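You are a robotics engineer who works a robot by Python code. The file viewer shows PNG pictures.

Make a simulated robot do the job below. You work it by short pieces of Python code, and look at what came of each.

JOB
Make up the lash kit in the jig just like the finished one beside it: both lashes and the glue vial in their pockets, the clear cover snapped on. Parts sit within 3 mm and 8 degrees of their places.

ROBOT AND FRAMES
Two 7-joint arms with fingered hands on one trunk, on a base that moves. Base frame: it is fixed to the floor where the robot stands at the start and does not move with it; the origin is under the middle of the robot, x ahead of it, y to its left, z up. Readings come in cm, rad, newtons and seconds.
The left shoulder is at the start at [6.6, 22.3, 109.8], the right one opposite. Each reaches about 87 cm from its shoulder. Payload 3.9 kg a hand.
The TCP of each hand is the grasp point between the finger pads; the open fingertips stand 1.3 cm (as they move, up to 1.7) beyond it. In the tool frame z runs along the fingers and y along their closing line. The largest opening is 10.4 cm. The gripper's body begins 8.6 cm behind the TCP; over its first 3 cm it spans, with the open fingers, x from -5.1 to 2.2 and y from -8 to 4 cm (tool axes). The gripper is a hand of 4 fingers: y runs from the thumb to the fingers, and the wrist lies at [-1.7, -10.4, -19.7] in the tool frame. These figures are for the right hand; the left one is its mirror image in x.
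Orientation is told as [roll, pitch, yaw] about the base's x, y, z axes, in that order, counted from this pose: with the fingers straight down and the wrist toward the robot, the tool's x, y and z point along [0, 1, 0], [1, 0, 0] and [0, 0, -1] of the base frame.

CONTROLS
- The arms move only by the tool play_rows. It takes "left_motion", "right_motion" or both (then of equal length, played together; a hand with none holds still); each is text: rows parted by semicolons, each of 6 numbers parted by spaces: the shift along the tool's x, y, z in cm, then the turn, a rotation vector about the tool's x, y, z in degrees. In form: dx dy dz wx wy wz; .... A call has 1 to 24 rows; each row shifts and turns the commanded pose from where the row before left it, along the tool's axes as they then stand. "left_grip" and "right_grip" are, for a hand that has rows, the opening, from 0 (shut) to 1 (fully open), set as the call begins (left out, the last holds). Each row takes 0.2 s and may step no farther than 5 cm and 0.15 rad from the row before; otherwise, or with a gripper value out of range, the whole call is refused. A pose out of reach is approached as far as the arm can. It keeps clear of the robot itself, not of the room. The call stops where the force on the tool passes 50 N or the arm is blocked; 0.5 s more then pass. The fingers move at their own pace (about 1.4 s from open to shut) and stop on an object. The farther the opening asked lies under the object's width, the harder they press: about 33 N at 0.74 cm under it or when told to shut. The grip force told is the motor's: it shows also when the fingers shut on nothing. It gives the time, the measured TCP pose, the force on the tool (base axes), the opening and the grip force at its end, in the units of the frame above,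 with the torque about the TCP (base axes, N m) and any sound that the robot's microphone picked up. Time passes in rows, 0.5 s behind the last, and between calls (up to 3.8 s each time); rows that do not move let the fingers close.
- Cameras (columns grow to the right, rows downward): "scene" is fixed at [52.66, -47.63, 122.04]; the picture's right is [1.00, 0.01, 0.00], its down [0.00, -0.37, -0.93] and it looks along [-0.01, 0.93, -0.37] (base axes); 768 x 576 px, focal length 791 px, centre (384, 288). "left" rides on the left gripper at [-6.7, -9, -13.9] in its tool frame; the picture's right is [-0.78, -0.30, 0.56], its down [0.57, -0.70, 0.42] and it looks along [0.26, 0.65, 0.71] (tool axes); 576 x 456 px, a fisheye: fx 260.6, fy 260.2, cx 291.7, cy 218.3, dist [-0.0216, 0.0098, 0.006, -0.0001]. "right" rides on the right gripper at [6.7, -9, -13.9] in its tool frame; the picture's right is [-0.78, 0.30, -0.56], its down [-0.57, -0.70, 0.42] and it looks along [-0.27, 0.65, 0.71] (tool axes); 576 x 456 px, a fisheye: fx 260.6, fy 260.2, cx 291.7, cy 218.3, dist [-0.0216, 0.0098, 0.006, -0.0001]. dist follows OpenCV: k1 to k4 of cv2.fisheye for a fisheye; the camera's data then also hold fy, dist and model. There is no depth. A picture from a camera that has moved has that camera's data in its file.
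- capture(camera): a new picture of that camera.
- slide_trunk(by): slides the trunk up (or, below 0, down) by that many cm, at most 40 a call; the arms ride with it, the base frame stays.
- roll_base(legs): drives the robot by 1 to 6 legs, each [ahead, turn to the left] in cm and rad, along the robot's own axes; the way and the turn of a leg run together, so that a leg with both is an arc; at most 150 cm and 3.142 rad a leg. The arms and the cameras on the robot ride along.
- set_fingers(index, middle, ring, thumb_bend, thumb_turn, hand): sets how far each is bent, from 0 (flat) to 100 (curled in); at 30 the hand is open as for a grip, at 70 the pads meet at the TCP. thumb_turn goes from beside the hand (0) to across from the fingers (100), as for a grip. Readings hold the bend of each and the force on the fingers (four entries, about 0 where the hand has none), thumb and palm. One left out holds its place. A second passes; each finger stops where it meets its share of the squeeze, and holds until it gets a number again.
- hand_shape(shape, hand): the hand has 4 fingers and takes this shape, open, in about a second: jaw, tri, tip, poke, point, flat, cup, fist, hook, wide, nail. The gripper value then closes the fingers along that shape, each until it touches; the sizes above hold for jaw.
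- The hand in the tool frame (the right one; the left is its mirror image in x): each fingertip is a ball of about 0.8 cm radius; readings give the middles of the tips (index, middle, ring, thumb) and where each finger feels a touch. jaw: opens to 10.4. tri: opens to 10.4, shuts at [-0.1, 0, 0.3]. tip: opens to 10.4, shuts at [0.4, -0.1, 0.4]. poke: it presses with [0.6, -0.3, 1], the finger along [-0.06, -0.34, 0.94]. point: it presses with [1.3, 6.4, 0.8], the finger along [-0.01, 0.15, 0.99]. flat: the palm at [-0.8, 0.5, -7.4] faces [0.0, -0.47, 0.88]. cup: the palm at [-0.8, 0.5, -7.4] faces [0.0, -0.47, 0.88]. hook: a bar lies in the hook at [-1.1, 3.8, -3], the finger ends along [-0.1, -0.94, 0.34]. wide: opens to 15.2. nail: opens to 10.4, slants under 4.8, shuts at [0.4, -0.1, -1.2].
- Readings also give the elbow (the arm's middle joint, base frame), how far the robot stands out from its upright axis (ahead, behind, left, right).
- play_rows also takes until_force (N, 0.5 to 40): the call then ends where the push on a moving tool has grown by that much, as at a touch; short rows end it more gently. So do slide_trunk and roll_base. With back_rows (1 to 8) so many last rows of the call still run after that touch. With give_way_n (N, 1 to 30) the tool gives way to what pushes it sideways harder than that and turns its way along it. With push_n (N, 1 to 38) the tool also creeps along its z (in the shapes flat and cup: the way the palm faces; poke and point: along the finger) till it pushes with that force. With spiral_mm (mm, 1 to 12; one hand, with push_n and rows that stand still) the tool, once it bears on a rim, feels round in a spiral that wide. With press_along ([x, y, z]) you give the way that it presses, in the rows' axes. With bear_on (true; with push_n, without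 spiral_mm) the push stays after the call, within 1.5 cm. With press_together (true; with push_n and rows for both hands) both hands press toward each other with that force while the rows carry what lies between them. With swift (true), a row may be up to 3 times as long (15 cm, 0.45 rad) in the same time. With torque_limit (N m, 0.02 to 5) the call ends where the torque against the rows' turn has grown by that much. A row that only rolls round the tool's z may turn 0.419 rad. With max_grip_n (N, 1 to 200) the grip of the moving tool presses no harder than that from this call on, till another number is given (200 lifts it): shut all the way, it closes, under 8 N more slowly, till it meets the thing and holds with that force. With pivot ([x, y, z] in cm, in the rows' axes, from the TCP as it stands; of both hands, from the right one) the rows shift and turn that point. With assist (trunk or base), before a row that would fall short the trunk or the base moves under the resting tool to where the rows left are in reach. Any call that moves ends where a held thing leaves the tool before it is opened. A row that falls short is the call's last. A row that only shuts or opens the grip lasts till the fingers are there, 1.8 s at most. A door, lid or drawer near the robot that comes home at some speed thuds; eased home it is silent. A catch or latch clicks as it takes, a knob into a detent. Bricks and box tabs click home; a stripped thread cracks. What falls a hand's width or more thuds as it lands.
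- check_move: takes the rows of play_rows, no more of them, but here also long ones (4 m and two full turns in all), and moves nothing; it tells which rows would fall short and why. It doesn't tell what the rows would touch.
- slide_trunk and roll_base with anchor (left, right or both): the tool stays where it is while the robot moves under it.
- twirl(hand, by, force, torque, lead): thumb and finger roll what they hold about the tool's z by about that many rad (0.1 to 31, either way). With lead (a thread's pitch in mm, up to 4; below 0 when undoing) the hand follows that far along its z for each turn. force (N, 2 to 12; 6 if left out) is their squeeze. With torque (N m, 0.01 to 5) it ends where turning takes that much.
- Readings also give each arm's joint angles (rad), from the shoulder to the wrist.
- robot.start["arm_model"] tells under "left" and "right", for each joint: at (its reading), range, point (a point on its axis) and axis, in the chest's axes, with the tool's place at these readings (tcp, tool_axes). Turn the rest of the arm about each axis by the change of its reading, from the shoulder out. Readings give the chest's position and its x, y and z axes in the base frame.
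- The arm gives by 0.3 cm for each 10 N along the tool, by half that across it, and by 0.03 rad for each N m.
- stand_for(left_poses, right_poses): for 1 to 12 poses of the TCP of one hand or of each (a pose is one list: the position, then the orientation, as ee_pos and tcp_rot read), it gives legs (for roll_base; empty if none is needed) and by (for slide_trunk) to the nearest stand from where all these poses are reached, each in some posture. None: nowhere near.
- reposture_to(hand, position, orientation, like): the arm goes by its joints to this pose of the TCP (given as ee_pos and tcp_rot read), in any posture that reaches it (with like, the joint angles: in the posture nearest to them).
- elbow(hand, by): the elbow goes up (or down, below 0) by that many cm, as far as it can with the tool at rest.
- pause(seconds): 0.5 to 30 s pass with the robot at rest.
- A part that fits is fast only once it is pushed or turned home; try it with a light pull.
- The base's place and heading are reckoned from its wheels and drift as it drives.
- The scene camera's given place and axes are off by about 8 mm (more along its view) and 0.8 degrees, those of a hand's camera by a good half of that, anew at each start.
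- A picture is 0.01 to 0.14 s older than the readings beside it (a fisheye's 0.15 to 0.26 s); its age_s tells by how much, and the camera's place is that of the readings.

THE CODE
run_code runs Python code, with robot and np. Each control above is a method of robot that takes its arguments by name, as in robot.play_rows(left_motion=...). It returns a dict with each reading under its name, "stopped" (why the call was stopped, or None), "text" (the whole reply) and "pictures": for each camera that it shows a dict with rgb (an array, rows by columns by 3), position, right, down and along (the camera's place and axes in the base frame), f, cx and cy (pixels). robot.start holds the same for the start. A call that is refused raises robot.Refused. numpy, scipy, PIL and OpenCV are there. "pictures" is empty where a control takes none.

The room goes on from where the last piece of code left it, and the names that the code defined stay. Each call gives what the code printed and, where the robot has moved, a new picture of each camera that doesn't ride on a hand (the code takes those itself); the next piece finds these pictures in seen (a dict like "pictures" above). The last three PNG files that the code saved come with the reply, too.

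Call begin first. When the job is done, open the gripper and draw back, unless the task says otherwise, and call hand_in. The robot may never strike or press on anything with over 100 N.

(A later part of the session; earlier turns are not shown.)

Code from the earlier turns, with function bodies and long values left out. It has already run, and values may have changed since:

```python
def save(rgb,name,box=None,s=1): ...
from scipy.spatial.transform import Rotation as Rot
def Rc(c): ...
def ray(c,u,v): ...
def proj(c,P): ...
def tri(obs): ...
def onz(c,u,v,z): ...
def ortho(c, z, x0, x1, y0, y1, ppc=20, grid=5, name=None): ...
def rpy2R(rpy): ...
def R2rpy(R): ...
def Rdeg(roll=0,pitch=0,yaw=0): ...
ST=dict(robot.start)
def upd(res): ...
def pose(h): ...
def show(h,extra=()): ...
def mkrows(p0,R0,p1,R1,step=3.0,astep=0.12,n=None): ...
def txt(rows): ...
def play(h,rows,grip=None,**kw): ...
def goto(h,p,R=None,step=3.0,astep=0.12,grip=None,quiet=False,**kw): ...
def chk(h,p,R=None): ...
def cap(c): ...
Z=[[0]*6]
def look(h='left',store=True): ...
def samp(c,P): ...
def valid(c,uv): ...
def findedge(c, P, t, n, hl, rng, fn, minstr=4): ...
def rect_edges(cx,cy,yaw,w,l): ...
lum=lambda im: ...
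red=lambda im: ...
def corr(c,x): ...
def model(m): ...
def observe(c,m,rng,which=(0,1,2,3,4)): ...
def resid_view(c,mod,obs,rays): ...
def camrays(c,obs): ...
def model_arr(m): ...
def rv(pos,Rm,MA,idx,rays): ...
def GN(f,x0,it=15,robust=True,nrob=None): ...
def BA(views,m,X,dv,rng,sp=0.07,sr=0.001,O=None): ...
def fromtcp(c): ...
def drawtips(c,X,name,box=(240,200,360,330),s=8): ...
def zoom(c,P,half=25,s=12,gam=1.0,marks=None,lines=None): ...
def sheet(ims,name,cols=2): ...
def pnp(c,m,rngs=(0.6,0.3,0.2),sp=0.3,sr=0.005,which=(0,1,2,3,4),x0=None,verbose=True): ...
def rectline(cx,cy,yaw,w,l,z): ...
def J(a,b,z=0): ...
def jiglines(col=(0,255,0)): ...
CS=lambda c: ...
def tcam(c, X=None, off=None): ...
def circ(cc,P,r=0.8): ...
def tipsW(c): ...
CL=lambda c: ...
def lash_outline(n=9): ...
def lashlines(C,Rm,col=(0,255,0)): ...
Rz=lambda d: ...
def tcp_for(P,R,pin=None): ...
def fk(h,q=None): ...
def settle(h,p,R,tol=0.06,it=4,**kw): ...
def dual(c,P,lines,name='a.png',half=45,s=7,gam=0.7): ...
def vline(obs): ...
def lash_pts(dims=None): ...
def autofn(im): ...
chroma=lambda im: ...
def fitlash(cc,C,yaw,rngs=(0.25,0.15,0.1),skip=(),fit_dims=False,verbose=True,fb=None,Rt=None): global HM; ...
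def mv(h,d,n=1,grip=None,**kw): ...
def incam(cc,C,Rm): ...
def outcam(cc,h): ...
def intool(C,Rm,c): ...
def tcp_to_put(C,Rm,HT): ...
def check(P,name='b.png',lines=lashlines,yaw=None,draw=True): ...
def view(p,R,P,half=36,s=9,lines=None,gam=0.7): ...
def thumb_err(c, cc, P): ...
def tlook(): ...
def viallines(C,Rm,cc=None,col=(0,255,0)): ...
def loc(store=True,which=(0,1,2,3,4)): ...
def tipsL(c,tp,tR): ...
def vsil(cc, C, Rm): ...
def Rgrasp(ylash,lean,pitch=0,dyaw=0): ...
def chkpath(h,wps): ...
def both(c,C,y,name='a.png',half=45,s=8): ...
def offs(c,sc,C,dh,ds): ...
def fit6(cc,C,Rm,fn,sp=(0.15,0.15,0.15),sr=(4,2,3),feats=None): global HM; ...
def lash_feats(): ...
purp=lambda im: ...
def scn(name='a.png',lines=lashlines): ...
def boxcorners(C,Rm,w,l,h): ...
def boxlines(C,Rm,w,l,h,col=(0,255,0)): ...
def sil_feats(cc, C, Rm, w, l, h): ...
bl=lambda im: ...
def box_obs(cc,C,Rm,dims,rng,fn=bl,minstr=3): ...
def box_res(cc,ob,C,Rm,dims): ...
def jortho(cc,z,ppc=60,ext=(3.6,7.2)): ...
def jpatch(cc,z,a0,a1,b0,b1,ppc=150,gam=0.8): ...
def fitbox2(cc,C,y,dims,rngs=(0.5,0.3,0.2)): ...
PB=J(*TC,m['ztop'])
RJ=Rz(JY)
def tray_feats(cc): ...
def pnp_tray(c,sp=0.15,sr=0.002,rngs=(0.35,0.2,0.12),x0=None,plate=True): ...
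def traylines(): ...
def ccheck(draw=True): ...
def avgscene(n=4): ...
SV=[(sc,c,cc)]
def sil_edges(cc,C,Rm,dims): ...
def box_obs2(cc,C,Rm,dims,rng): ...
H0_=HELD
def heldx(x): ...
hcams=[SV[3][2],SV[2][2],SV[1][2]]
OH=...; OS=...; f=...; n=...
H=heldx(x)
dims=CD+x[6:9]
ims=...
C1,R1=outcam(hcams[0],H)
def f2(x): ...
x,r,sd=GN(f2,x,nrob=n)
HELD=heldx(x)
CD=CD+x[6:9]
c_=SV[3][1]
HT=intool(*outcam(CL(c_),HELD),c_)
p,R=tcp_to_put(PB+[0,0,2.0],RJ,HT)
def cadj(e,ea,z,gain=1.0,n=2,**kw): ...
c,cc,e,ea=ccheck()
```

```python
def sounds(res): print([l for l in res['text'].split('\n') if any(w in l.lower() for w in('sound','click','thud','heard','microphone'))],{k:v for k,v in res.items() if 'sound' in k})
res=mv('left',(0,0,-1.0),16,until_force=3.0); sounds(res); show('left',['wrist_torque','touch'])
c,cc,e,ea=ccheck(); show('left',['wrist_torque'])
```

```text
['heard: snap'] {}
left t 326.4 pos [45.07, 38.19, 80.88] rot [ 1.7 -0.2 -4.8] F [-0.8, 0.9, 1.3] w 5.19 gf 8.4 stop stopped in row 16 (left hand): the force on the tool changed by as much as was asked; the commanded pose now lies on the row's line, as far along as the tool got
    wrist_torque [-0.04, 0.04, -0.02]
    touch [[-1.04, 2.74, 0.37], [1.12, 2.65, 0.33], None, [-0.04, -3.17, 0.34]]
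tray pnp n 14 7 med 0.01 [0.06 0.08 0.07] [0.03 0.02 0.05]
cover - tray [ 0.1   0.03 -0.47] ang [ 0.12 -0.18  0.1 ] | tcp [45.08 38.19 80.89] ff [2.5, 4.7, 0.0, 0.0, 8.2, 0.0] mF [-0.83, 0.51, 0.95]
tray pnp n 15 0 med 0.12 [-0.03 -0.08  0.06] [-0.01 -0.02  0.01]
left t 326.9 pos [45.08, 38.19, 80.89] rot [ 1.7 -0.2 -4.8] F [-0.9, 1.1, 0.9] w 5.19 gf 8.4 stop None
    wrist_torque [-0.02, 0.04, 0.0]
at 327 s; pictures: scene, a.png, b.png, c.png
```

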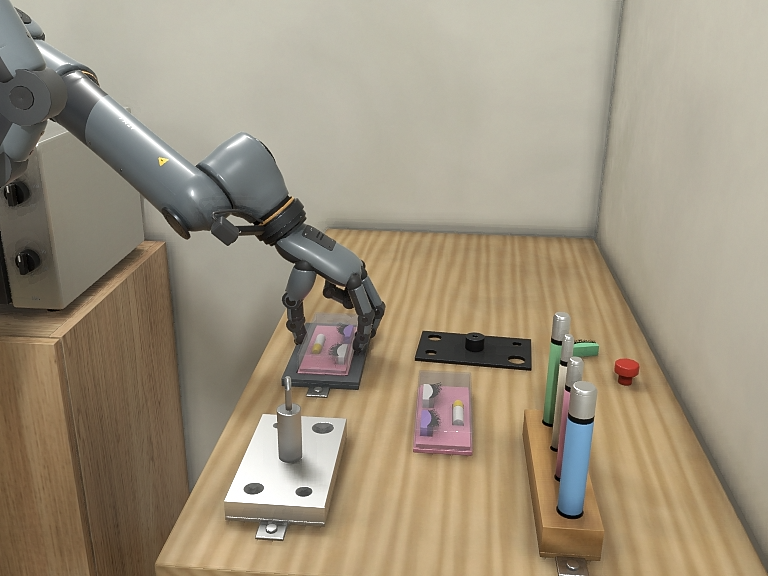

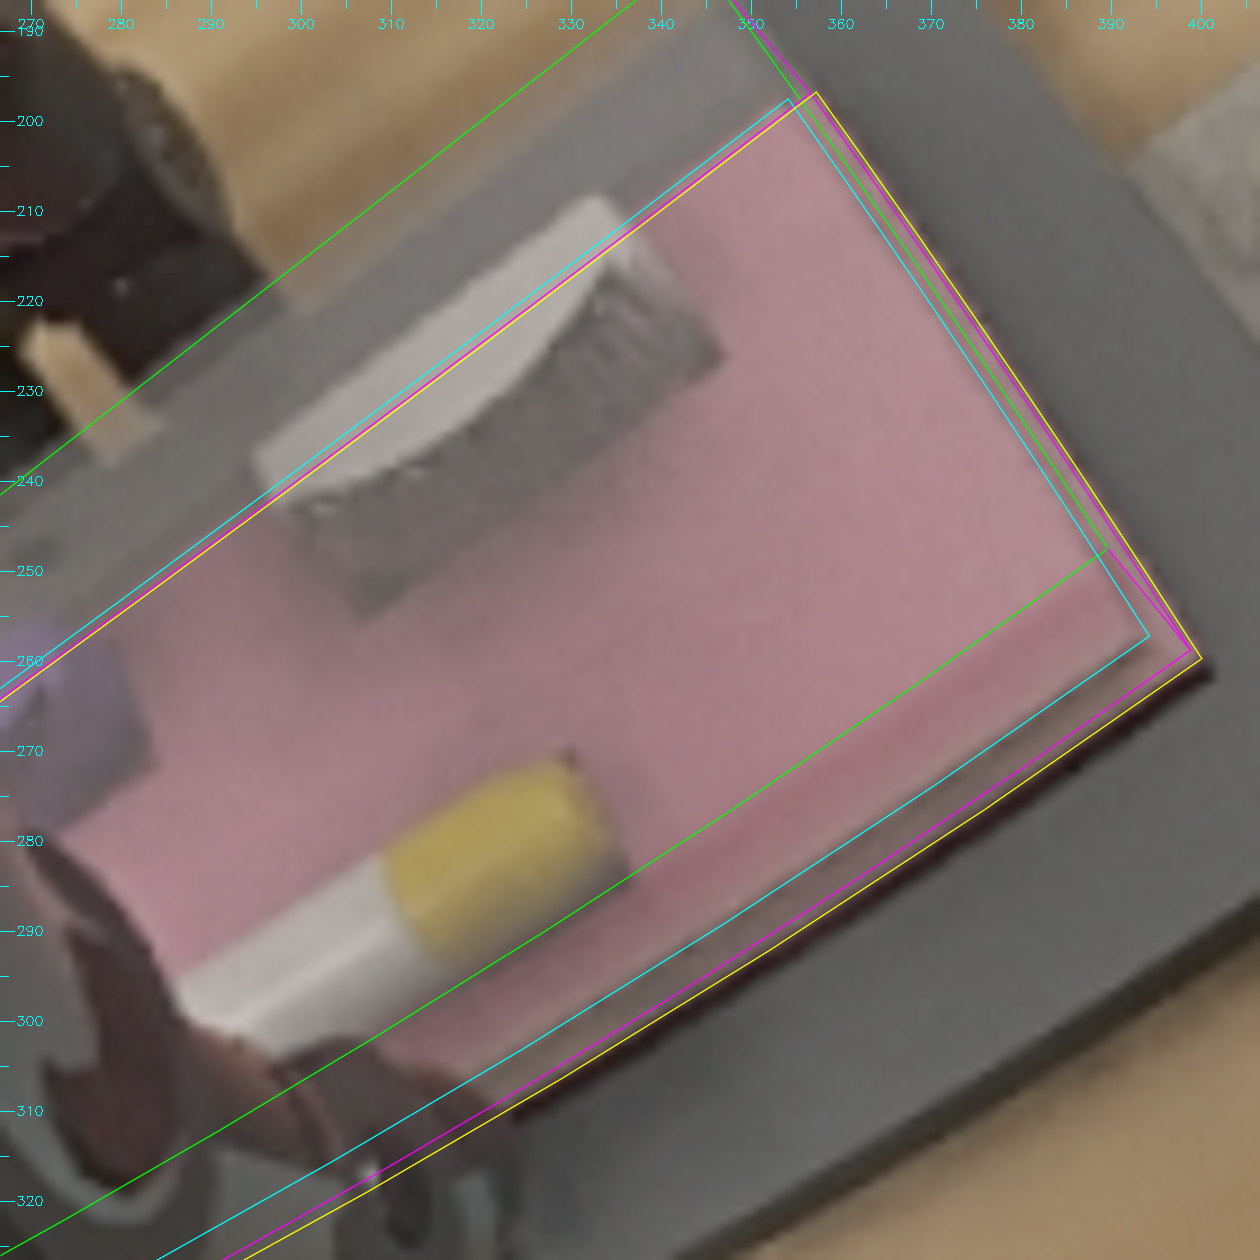

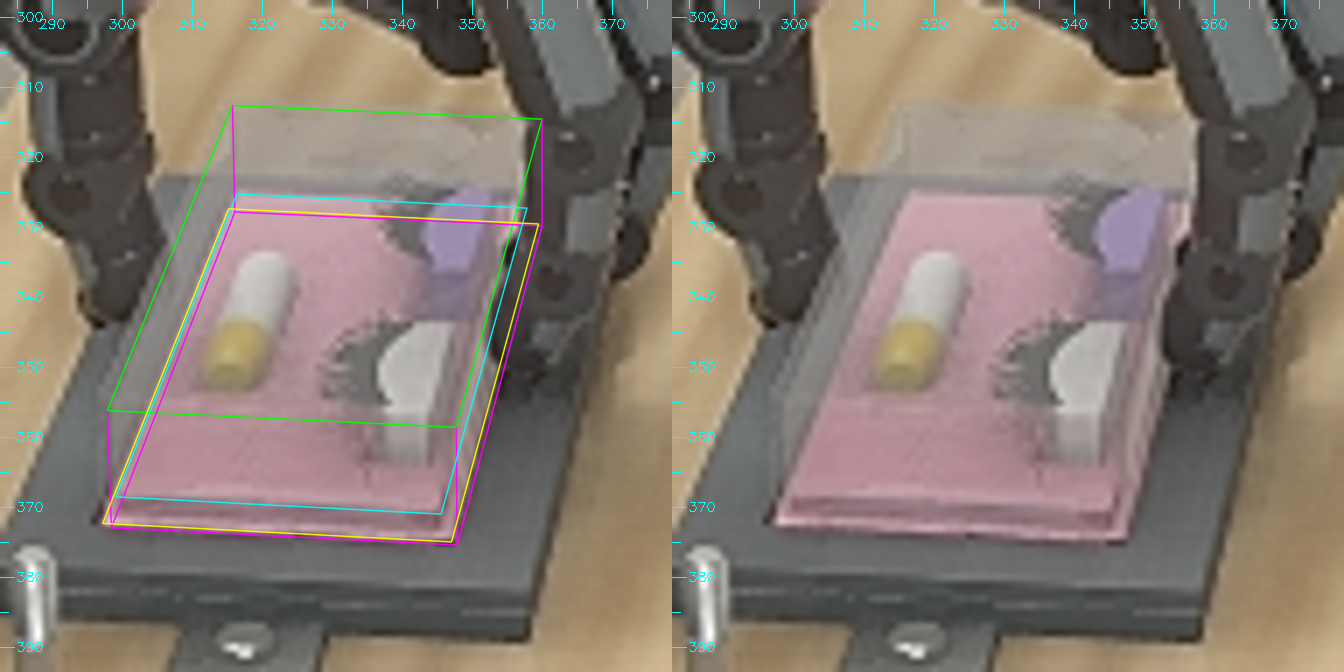

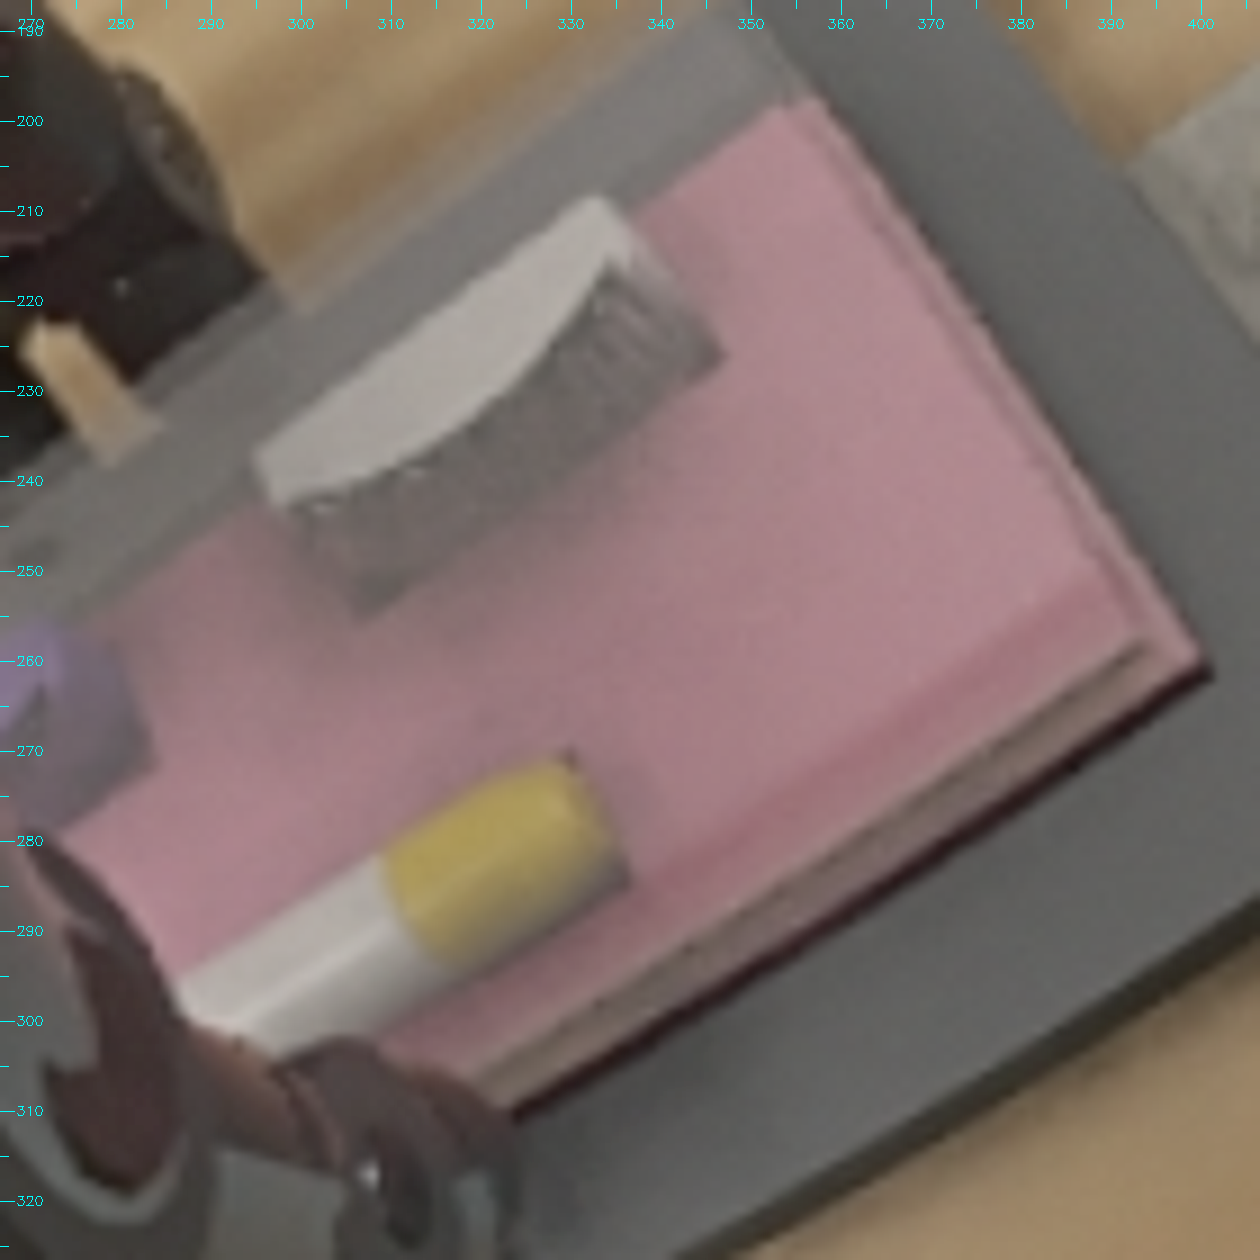

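```python
res=play('left',Z*8,push_n=8); sounds(res); show('left',['mean force','finger forces'])
c,cc,e,ea=ccheck(False); s_a=CS(cap('scene'))
for k in range(6):
    res=mv('left',(0,0,0.06),1); sounds(res); upd(robot.pause(seconds=0.7)); print(ST['left_ee_pos'],ST['left_mean force'],ST['left_finger forces'])
    if ST['left_mean force'][2]<-1.2: break
c,cc,e,ea=ccheck(False); s_b=CS(cap('scene'))
sheet([zoom(s_,PB+[0,-1,0.5],42,8,0.8) for s_ in (s_a,s_b)],'a.png')
```

```text
[] {}
left t 328.7 pos [45.08, 38.19, 80.7] rot [ 1.8 -0.3 -4.9] F [-1.8, -0.2, 7.2] w 5.25 gf 8.0 stop None
    mean force [-1.34, 0.59, 6.49]
    finger forces [2.4, 4.9, 0.1, 0.0, 9.0, 0.0]
tray pnp n 14 7 med 0.01 [0.03 0.02 0.06] [0.03 0.01 0.03]
cover - tray [ 0.15  0.03 -0.6 ] ang [ 0.28 -0.31  0.01] | tcp [45.08 38.19 80.71] ff [2.4, 4.9, 0.1, 0.2, 8.9, 0.0] mF [-1.71, 0.41, 6.83]
[] {}
[45.05, 38.19, 80.71] [0.22, 0.49, 6.15] [3.0, 5.2, 0.1, 0.1, 8.2, 0.0]
[] {}
[45.05, 38.18, 80.72] [-0.67, 0.93, 5.19] [2.7, 4.9, 0.1, 0.0, 8.6, 0.0]
[] {}
[45.06, 38.17, 80.72] [-1.12, 1.72, 5.08] [2.7, 4.8, 0.1, 0.0, 8.9, 0.0]
[] {}
[45.06, 38.18, 80.74] [-0.94, 1.29, 3.56] [2.7, 4.9, 0.0, 0.0, 8.7, 0.1]
[] {}
[45.04, 38.18, 80.74] [-1.12, 1.19, 3.29] [2.3, 4.3, 0.0, 0.0, 8.0, 0.0]
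[] {}
[45.15, 38.17, 80.87] [-2.07, 0.64, 1.55] [2.1, 3.8, 0.1, 0.0, 8.5, 0.0]
tray pnp n 14 7 med 0.01 [0.1  0.15 0.07] [0.05 0.03 0.08]
cover - tray [ 0.11  0.02 -0.55] ang [ 0.07 -0.12  0.18] | tcp [45.15 38.17 80.87] ff [2.1, 3.8, 0.1, 0.1, 8.6, 0.1] mF [-2.73, 0.66, 1.75]
at 336 s; pictures: scene, a.png
```

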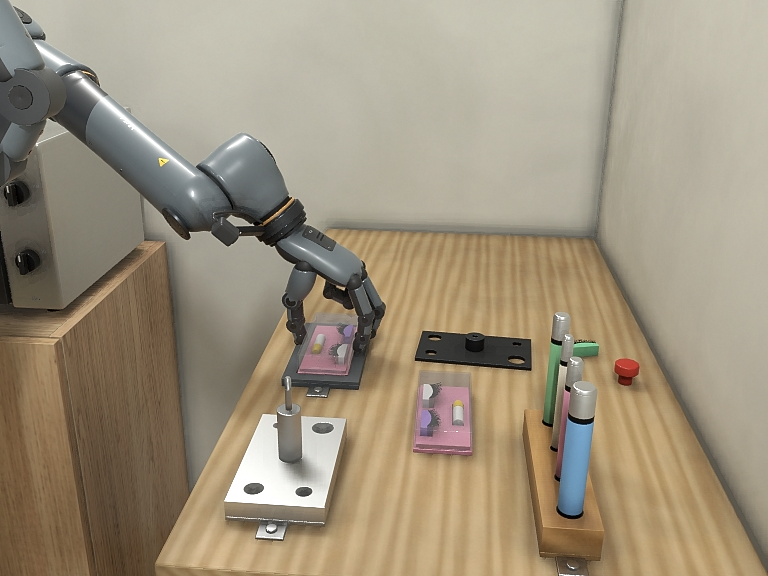

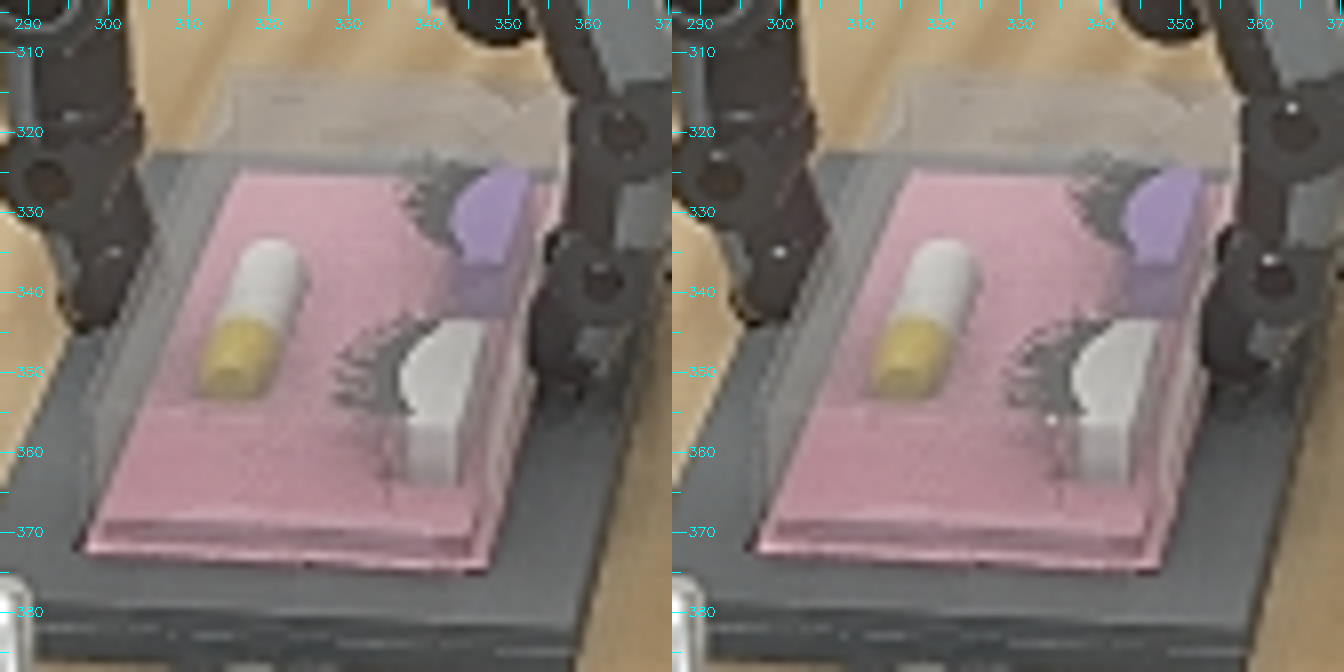

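```python
res=mv('left',(-0.1,0.02,0.03),1); upd(robot.pause(seconds=0.7)); print(ST['left_ee_pos'],ST['left_mean force'],ST['left_finger forces'])
for k in range(6):
    res=mv('left',(0,0,0.06),1); sounds(res); upd(robot.pause(seconds=0.7)); print(ST['left_ee_pos'],ST['left_mean force'],ST['left_finger forces'])
    if ST['left_mean force'][2]<-1.0 or ST['left_ee_pos'][2]>81.12: break
c,cc,e,ea=ccheck(False); s_b=CS(cap('scene'))
sheet([zoom(s_,PB+[0,-1,0.5],42,8,0.8) for s_ in (s_a,s_b)],'a.png')
```

```text
[45.1, 38.17, 80.86] [0.29, 1.31, 2.28] [2.8, 4.6, 0.1, 0.0, 7.2, 0.0]
[] {}
[44.98, 38.13, 80.94] [-0.08, 0.29, -0.77] [2.8, 4.5, 0.1, 0.1, 7.3, 0.1]
[] {}
[44.98, 38.14, 80.94] [-0.1, 0.33, -0.65] [2.8, 4.5, 0.0, 0.0, 7.3, 0.1]
[] {}
[45.02, 38.08, 80.99] [-0.14, 0.06, -0.65] [2.8, 4.5, 0.1, 0.0, 7.3, 0.0]
[] {}
[45.02, 38.08, 80.99] [-0.16, 0.01, -0.61] [2.8, 4.5, 0.1, 0.0, 7.3, 0.0]
[] {}
[45.01, 38.07, 81.11] [-0.09, 0.26, -0.43] [2.8, 4.5, 0.1, 0.1, 7.3, 0.0]
[] {}
[45.06, 38.18, 81.01] [-0.43, -0.04, -0.91] [2.4, 4.3, 0.1, 0.0, 7.5, 0.0]
tray pnp n 13 7 med 0.00 [ 0.    0.08 -0.15] [ 0.02 -0.02 -0.01]
cover - tray [-0.04  0.01 -0.16] ang [ 0.06 -0.21  0.06] | tcp [45.06 38.18 81.01] ff [2.6, 4.3, 0.0, 0.0, 7.6, 0.0] mF [-0.63, 0.07, -0.39]
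at 345 s; pictures: scene, a.png
```

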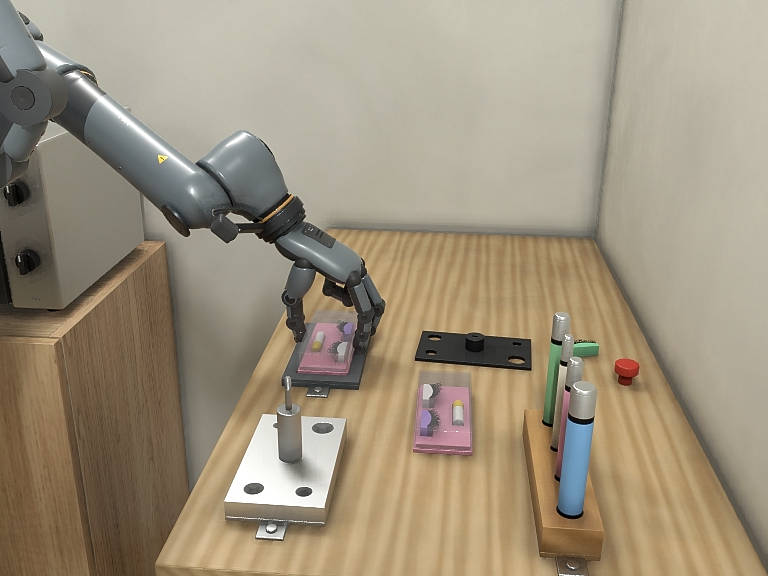

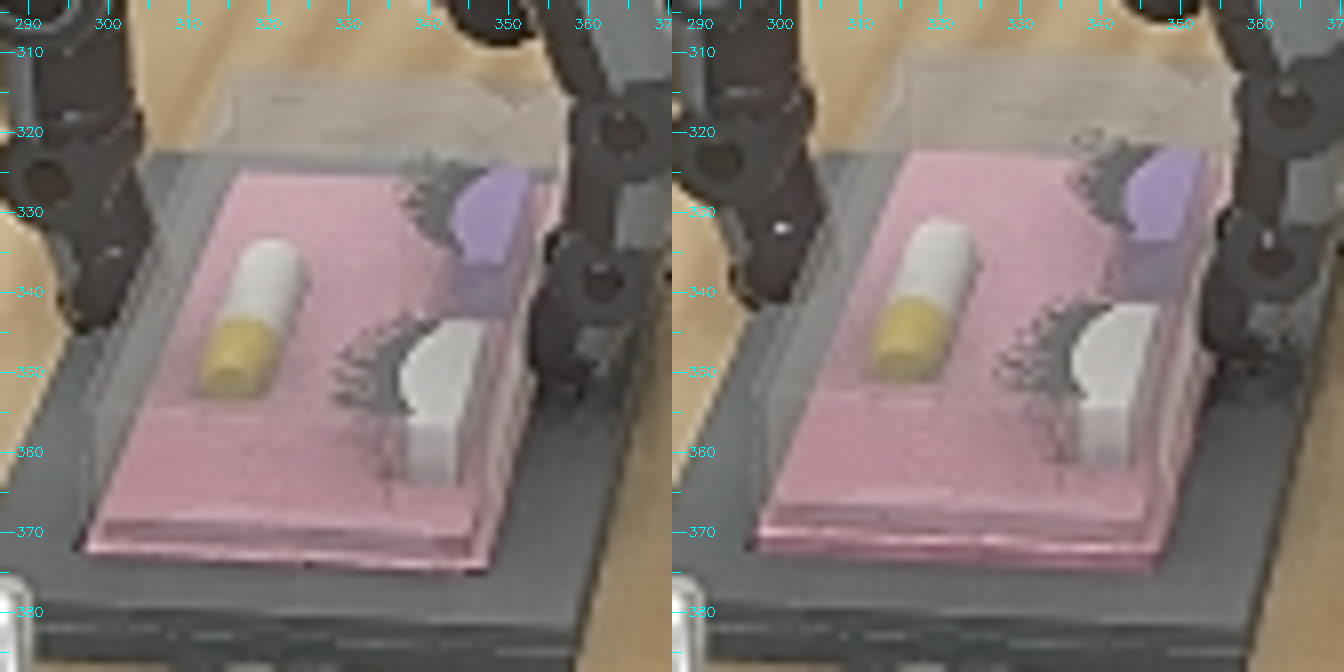

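```python
r=mv('left',(0,0,-0.6),10,until_force=3)
print(r['text'] if isinstance(r,dict) else r)
show('left')
```

```text
time_s: 347.7
left_ee_pos: [45.06, 38.11, 80.85]
left_tcp_rot: [0.028, -0.003, -0.086]
left_wrist_force: [-0.1, 0.1, 1.2]
left_wrist_torque: [0.01, 0.02, -0.03]
left_width: 5.22
left_gripper_force: 7.5
left_shape: tri
left_bend: [50.0, 51.0, 100.0, 50.0, 100.0]
left_finger forces: [2.8, 4.7, 0.0, 0.0, 7.3, 0.0]
left_fingertips: [[-0.97, 3.24, 0.37], [1.13, 3.25, 0.24], [2.99, -0.43, -6.41], [-0.04, -3.77, 0.19]]
left_touch: [[-0.93, 2.7, 0.44], [1.04, 2.76, 0.3], -, [-0.06, -3.14, 0.26]]
left_joint angles: [-0.74, 1.635, 0.218, 2.293, 0.768, -0.627, 0.869]
left_elbow: [3.52, 51.34, 112.98]
right_ee_pos: [36.04, -24.1, 114.13]
right_tcp_rot: [0.0, -0.001, 0.0]
right_wrist_force: [0.9, -1.4, -0.3]
right_wrist_torque: [0.01, 0.03, -0.03]
right_width: 2.37
right_gripper_force: 0.1
right_shape: nail
right_bend: [72.0, 93.0, 95.0, 50.0, 100.0]
right_finger forces: [0.1, 0.1, 0.1, 0.0, 0.0, 0.0]
right_fingertips: [[0.92, 1.76, -1.22], [-1.19, -0.35, -4.5], [-2.94, -0.71, -5.44], [0.12, -1.97, -1.3]]
right_joint angles: [1.372, 2.264, -0.696, 2.278, -1.091, 1.319, -2.573]
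right_elbow: [0.34, -46.51, 123.32]
left joints allow a turn about the tool's z of: [0.349, -2.094]
trunk travel left (down, up): [-55.4, 38.6]
robot x, y, heading: [-0.39, -0.22, -0.002]
stands out: [52.0, 23.5, 57.7, 54.9]
chest position: [-0.05, -0.01, 110.14]
chest axes: [[1.0, 0.0, 0.0001], [0.0, 1.0, 0.0001], [-0.0001, -0.0001, 1.0]]
stopped in row 10 (left hand): the force on the tool changed by as much as was asked; the commanded pose now lies on the row's line, as far along as the tool got
left t 347.7 pos [45.06, 38.11, 80.85] rot [ 1.6 -0.2 -4.9] F [-0.1, 0.1, 1.2] w 5.22 gf 7.5 stop stopped in row 10 (left hand): the force on the tool changed by as much as was asked; the commanded pose now lies on the row's line, as far along as the tool got
at 348 s; pictures: scene
```

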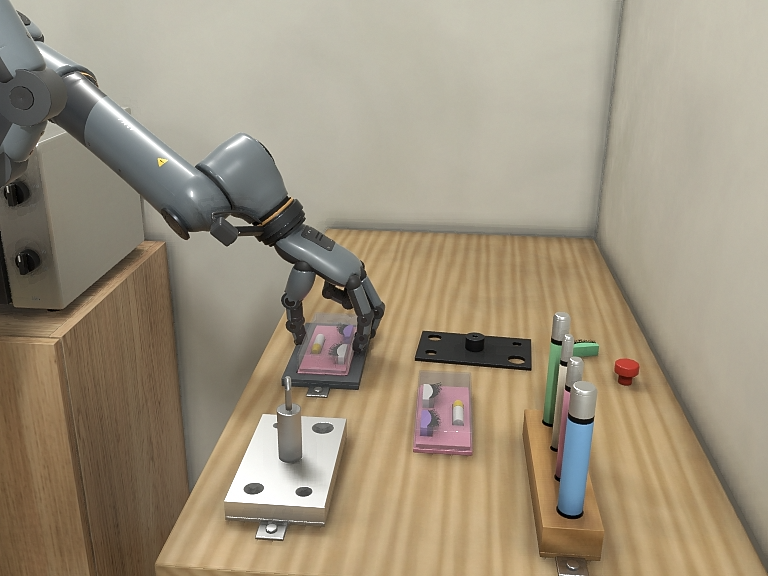

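```python
r=play('left',Z*8,push_n=5)
show('left')
s_b=CS(cap('scene'))
sheet([zoom(s_,PB+[0,-1,0.5],42,8,0.8) for s_ in (s_a,s_b)],'a.png')
```

```text
left t 349.5 pos [45.08, 38.14, 80.82] rot [ 1.6 -0.2 -4.9] F [-1.3, -0.8, 3.9] w 5.23 gf 7.9 stop None
at 350 s; pictures: scene, a.png
```

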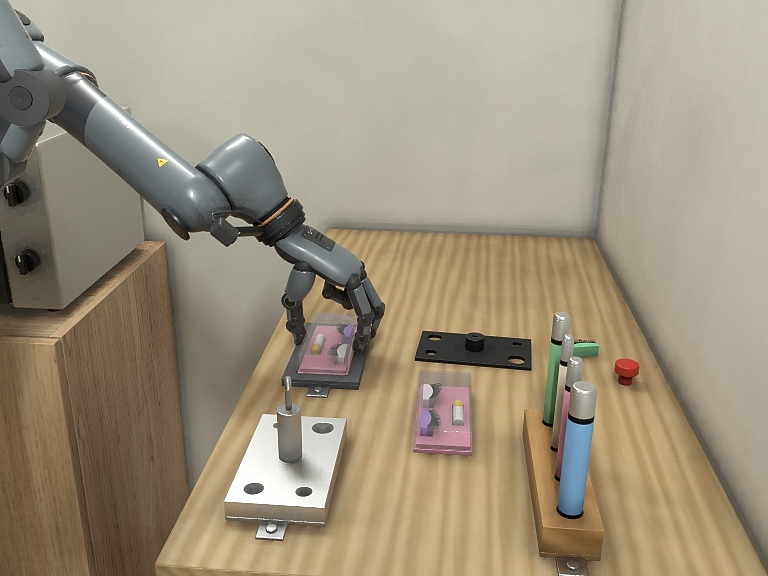

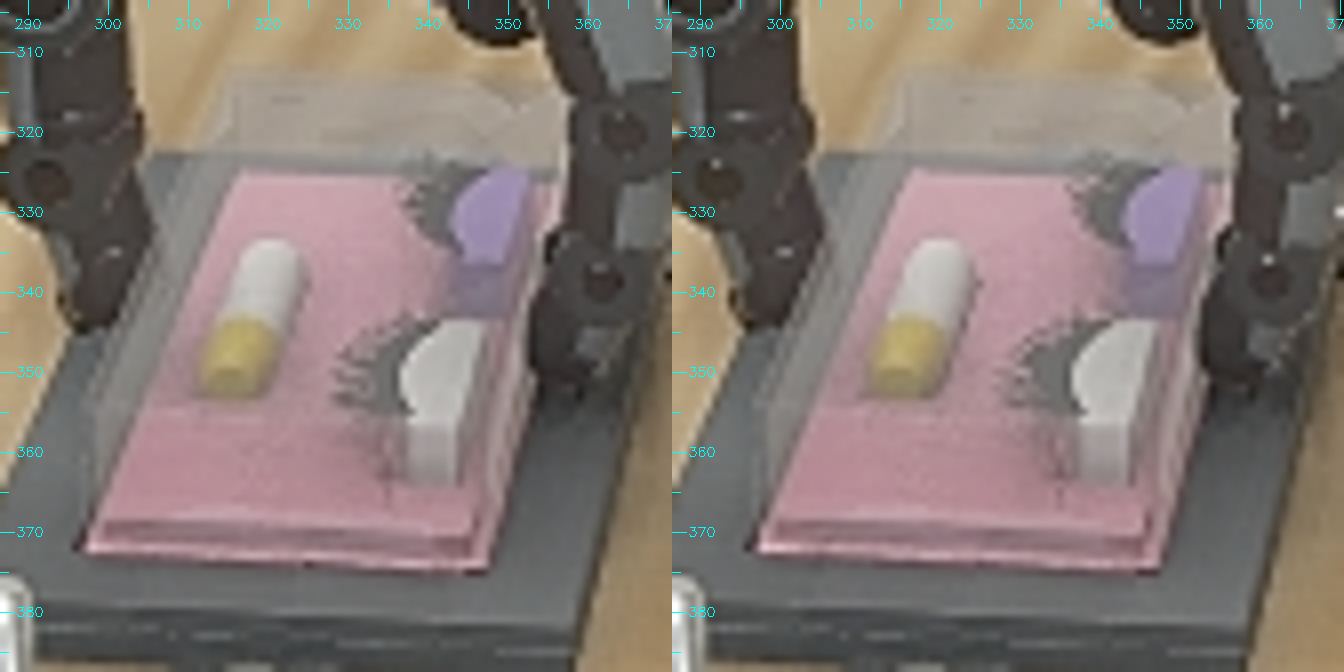

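```python
r=play('left',Z*5,grip=0.74)
show('left',['left_fingertips','left_finger forces'])
s_c=CS(cap('scene'))
sheet([zoom(s_,PB+[0,-1,0.5],55,6,0.8) for s_ in (s_b,s_c)],'a.png')
```

```text
left t 352.3 pos [45.08, 38.14, 80.86] rot [ 1.6 -0.2 -4.9] F [0.4, 0.3, -0.5] w 7.7 gf 0.0 stop None
    left_fingertips None
    left_finger forces None
at 352 s; pictures: scene, a.png
```

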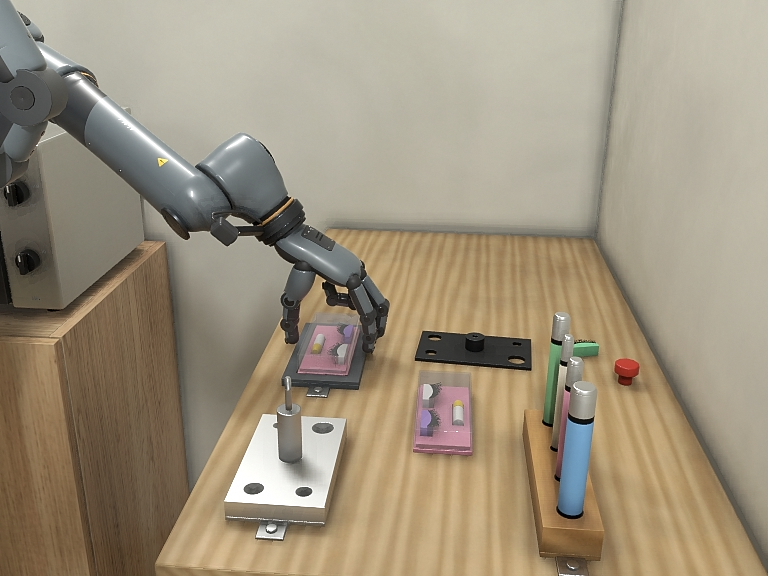

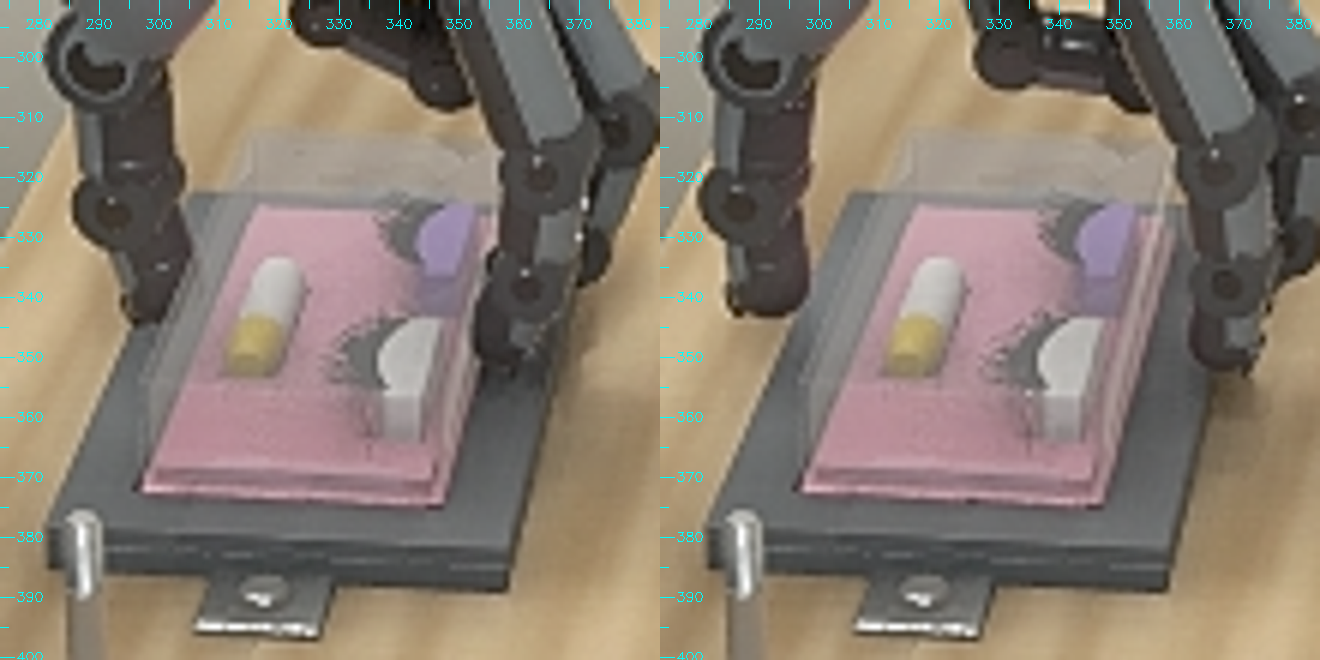

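```python
r=mv('left',(0,0,3),6)
show('left')
r=mv('left',(0,0,6),6)
show('left')
s_d=CS(cap('scene'))
cl=cap('left')
save(cl['rgb'],'l.png',None,2) if True else None
sheet([zoom(s_d,PB+[0,-1,0.5],50,7,0.8),zoom(s_d,np.array([58,24,79.5]),50,7,0.8)],'a.png')
```

```text
left t 354.0 pos [44.73, 38.15, 83.4] rot [ 1.6 -0.2 -4.9] F [0.3, -0.9, 0.4] w 7.7 gf 0.1 stop None
left t 355.6 pos [44.82, 38.18, 89.62] rot [ 1.6 -0.2 -4.9] F [0.0, 0.3, 0.4] w 7.7 gf 0.1 stop None
at 356 s; pictures: scene, l.png, a.png
```

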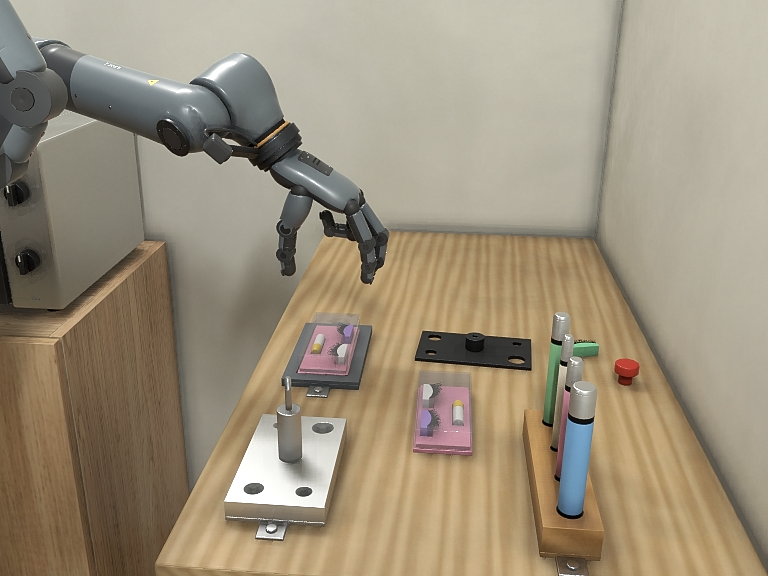

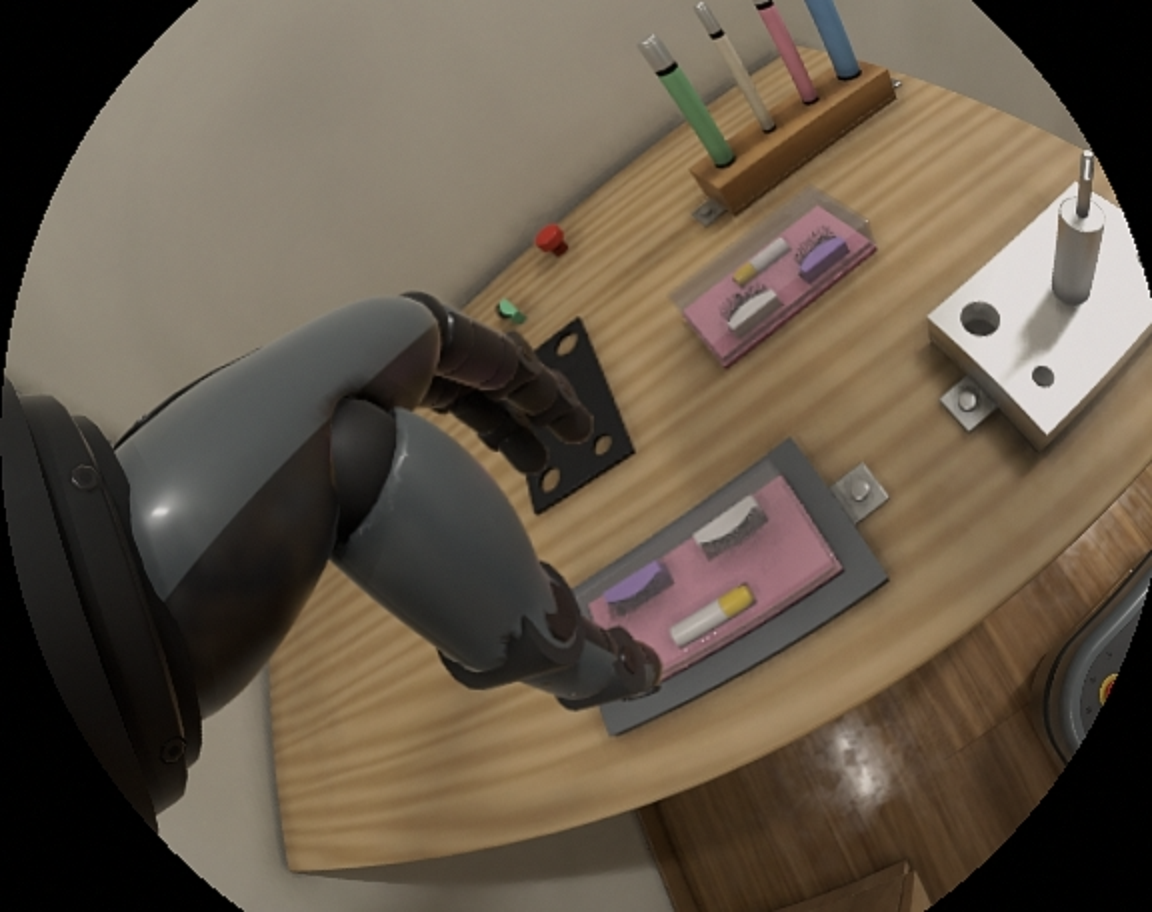

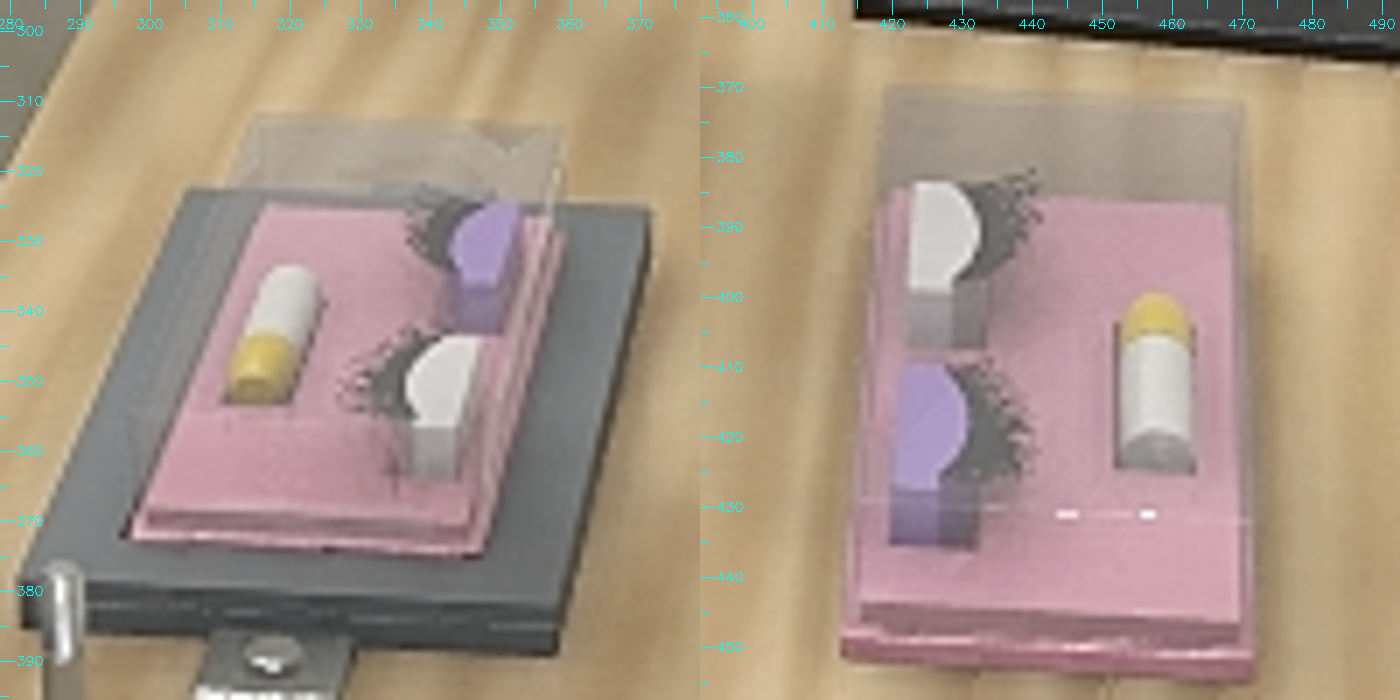

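```python
r=mv('left',(3,3,8),8)
show('left')
ims=[cap('scene') for _ in range(8)]
avg=np.mean([i['rgb'].astype(float) for i in ims],0)
c=dict(ims[-1]); c['rgb']=avg.clip(0,255).astype(np.uint8)
s_e=CS(c)
sheet([zoom(s_e,PB+[0,-1,0.5],42,9,0.9),zoom(s_e,np.array([58.3,23.6,79.7]),48,8,0.9)],'a.png')
g=avg
print('jig col profile x=322..332')
for y in range(350,378): print(y, g[y,322:332].mean(0).round(0))
print('ref')
for y in range(425,456): print(y, g[y,436:442].mean(0).round(0), g[y,460:466].mean(0).round(0))
```

```text
left t 357.6 pos [48.15, 41.21, 97.59] rot [ 1.6 -0.2 -4.9] F [0.6, -0.6, 0.2] w 7.7 gf 0.1 stop None
jig col profile x=322..332
350 [174. 138. 146.]
351 [162. 127. 135.]
352 [167. 131. 140.]
353 [173. 137. 146.]
354 [164. 126. 135.]
355 [183. 143. 153.]
356 [190. 146. 158.]
357 [187. 140. 153.]
358 [187. 139. 152.]
359 [187. 138. 151.]
360 [187. 138. 151.]
361 [187. 137. 150.]
362 [189. 138. 152.]
363 [190. 139. 153.]
364 [194. 141. 155.]
365 [194. 141. 155.]
366 [193. 140. 154.]
367 [197. 145. 158.]
368 [205. 157. 170.]
369 [190. 150. 161.]
370 [119.  88.  97.]
371 [123.  94. 102.]
372 [142. 108. 117.]
373 [198. 162. 171.]
374 [98. 75. 81.]
375 [97. 89. 92.]
376 [100.  99. 100.]
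377 [103. 104. 105.]
ref
425 [128. 105. 109.] [147. 120. 127.]
426 [144. 117. 123.] [175. 139. 148.]
427 [149. 119. 125.] [181. 139. 151.]
428 [147. 116. 123.] [185. 141. 153.]
429 [153. 121. 128.] [186. 142. 154.]
430 [160. 126. 133.] [189. 144. 156.]
431 [155. 118. 127.] [195. 149. 161.]
432 [160. 120. 130.] [197. 149. 162.]
433 [161. 119. 129.] [194. 144. 158.]
434 [165. 121. 131.] [195. 145. 158.]
435 [168. 123. 134.] [195. 144. 158.]
436 [170. 124. 136.] [194. 143. 157.]
437 [171. 124. 136.] [194. 142. 156.]
438 [175. 127. 140.] [194. 142. 156.]
439 [176. 127. 141.] [194. 142. 156.]
440 [180. 131. 144.] [193. 141. 155.]
441 [178. 129. 142.] [193. 141. 155.]
442 [183. 134. 147.] [192. 141. 154.]
443 [184. 135. 147.] [195. 143. 156.]
444 [187. 141. 152.] [194. 143. 156.]
445 [132.  92.  99.] [199. 151. 161.]
446 [129.  94.  98.] [156. 114. 121.]
447 [129.  94.  98.] [125.  88.  94.]
448 [135.  97. 102.] [128.  94. 100.]
449 [154. 110. 118.] [122.  87.  96.]
450 [176. 127. 137.] [129.  89. 100.]
451 [137.  87.  97.] [218. 171. 182.]
452 [138.  92.  98.] [136.  87.  97.]
453 [118.  80.  76.] [143.  95. 103.]
454 [138. 109.  91.] [134.  94.  94.]
455 [139. 114.  86.] [110.  81.  68.]
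at 358 s; pictures: scene, a.png
```

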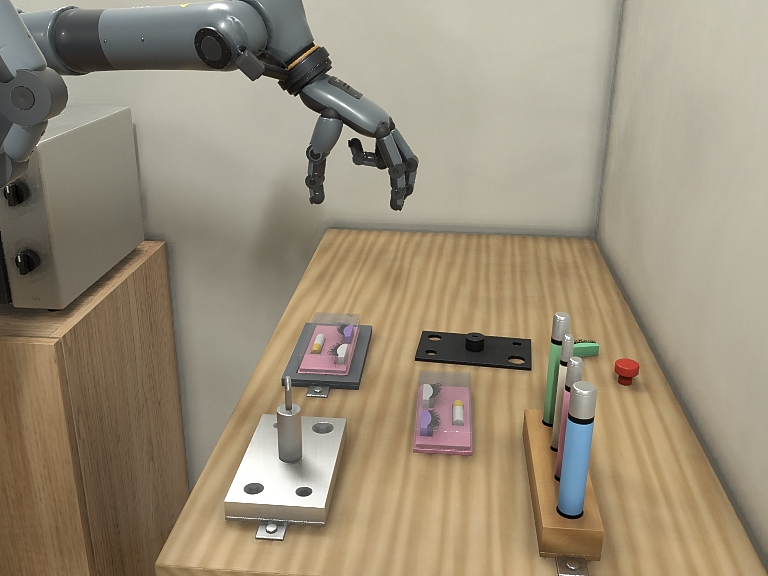

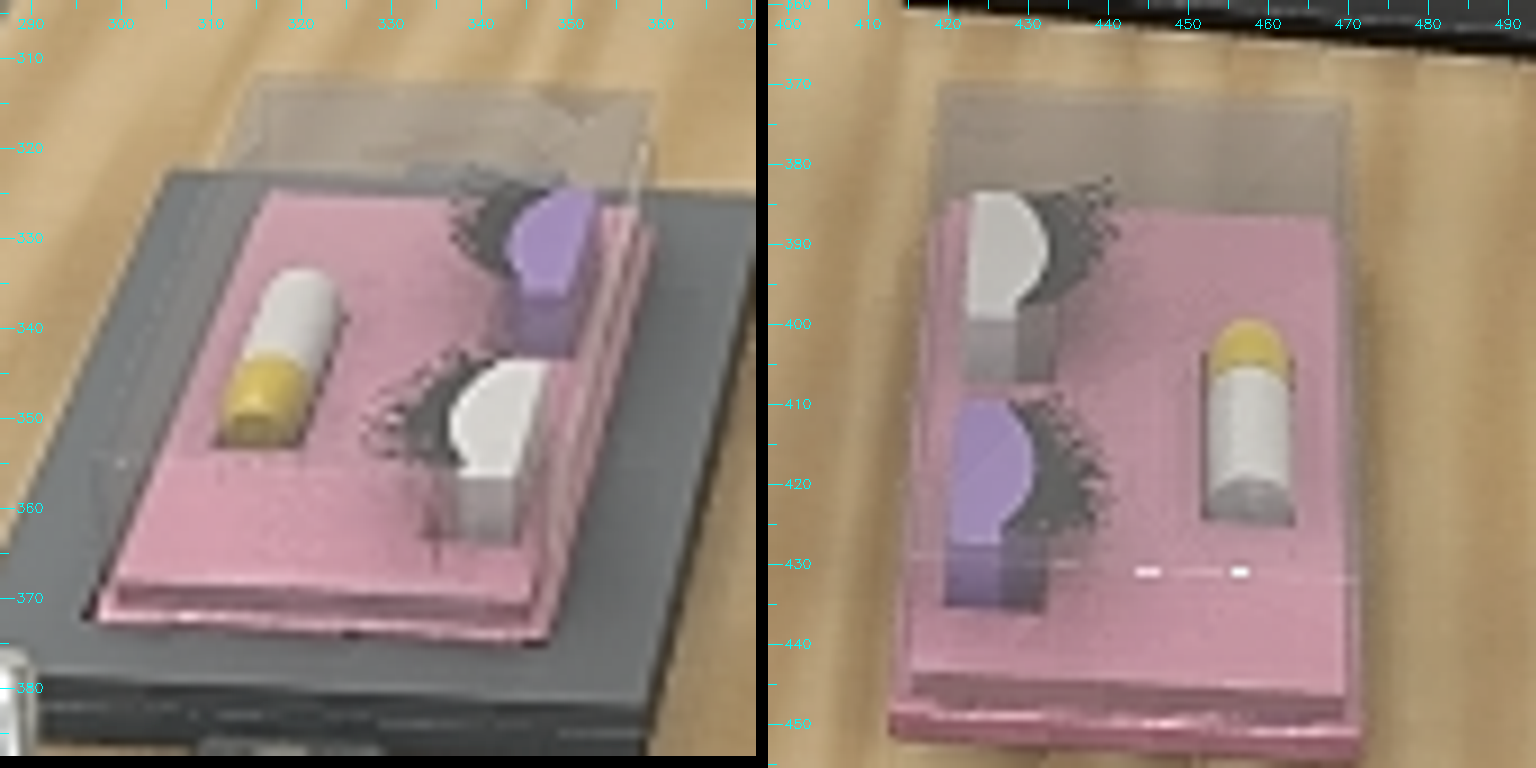

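Request:
hand_in()

```text
Handed in.
```

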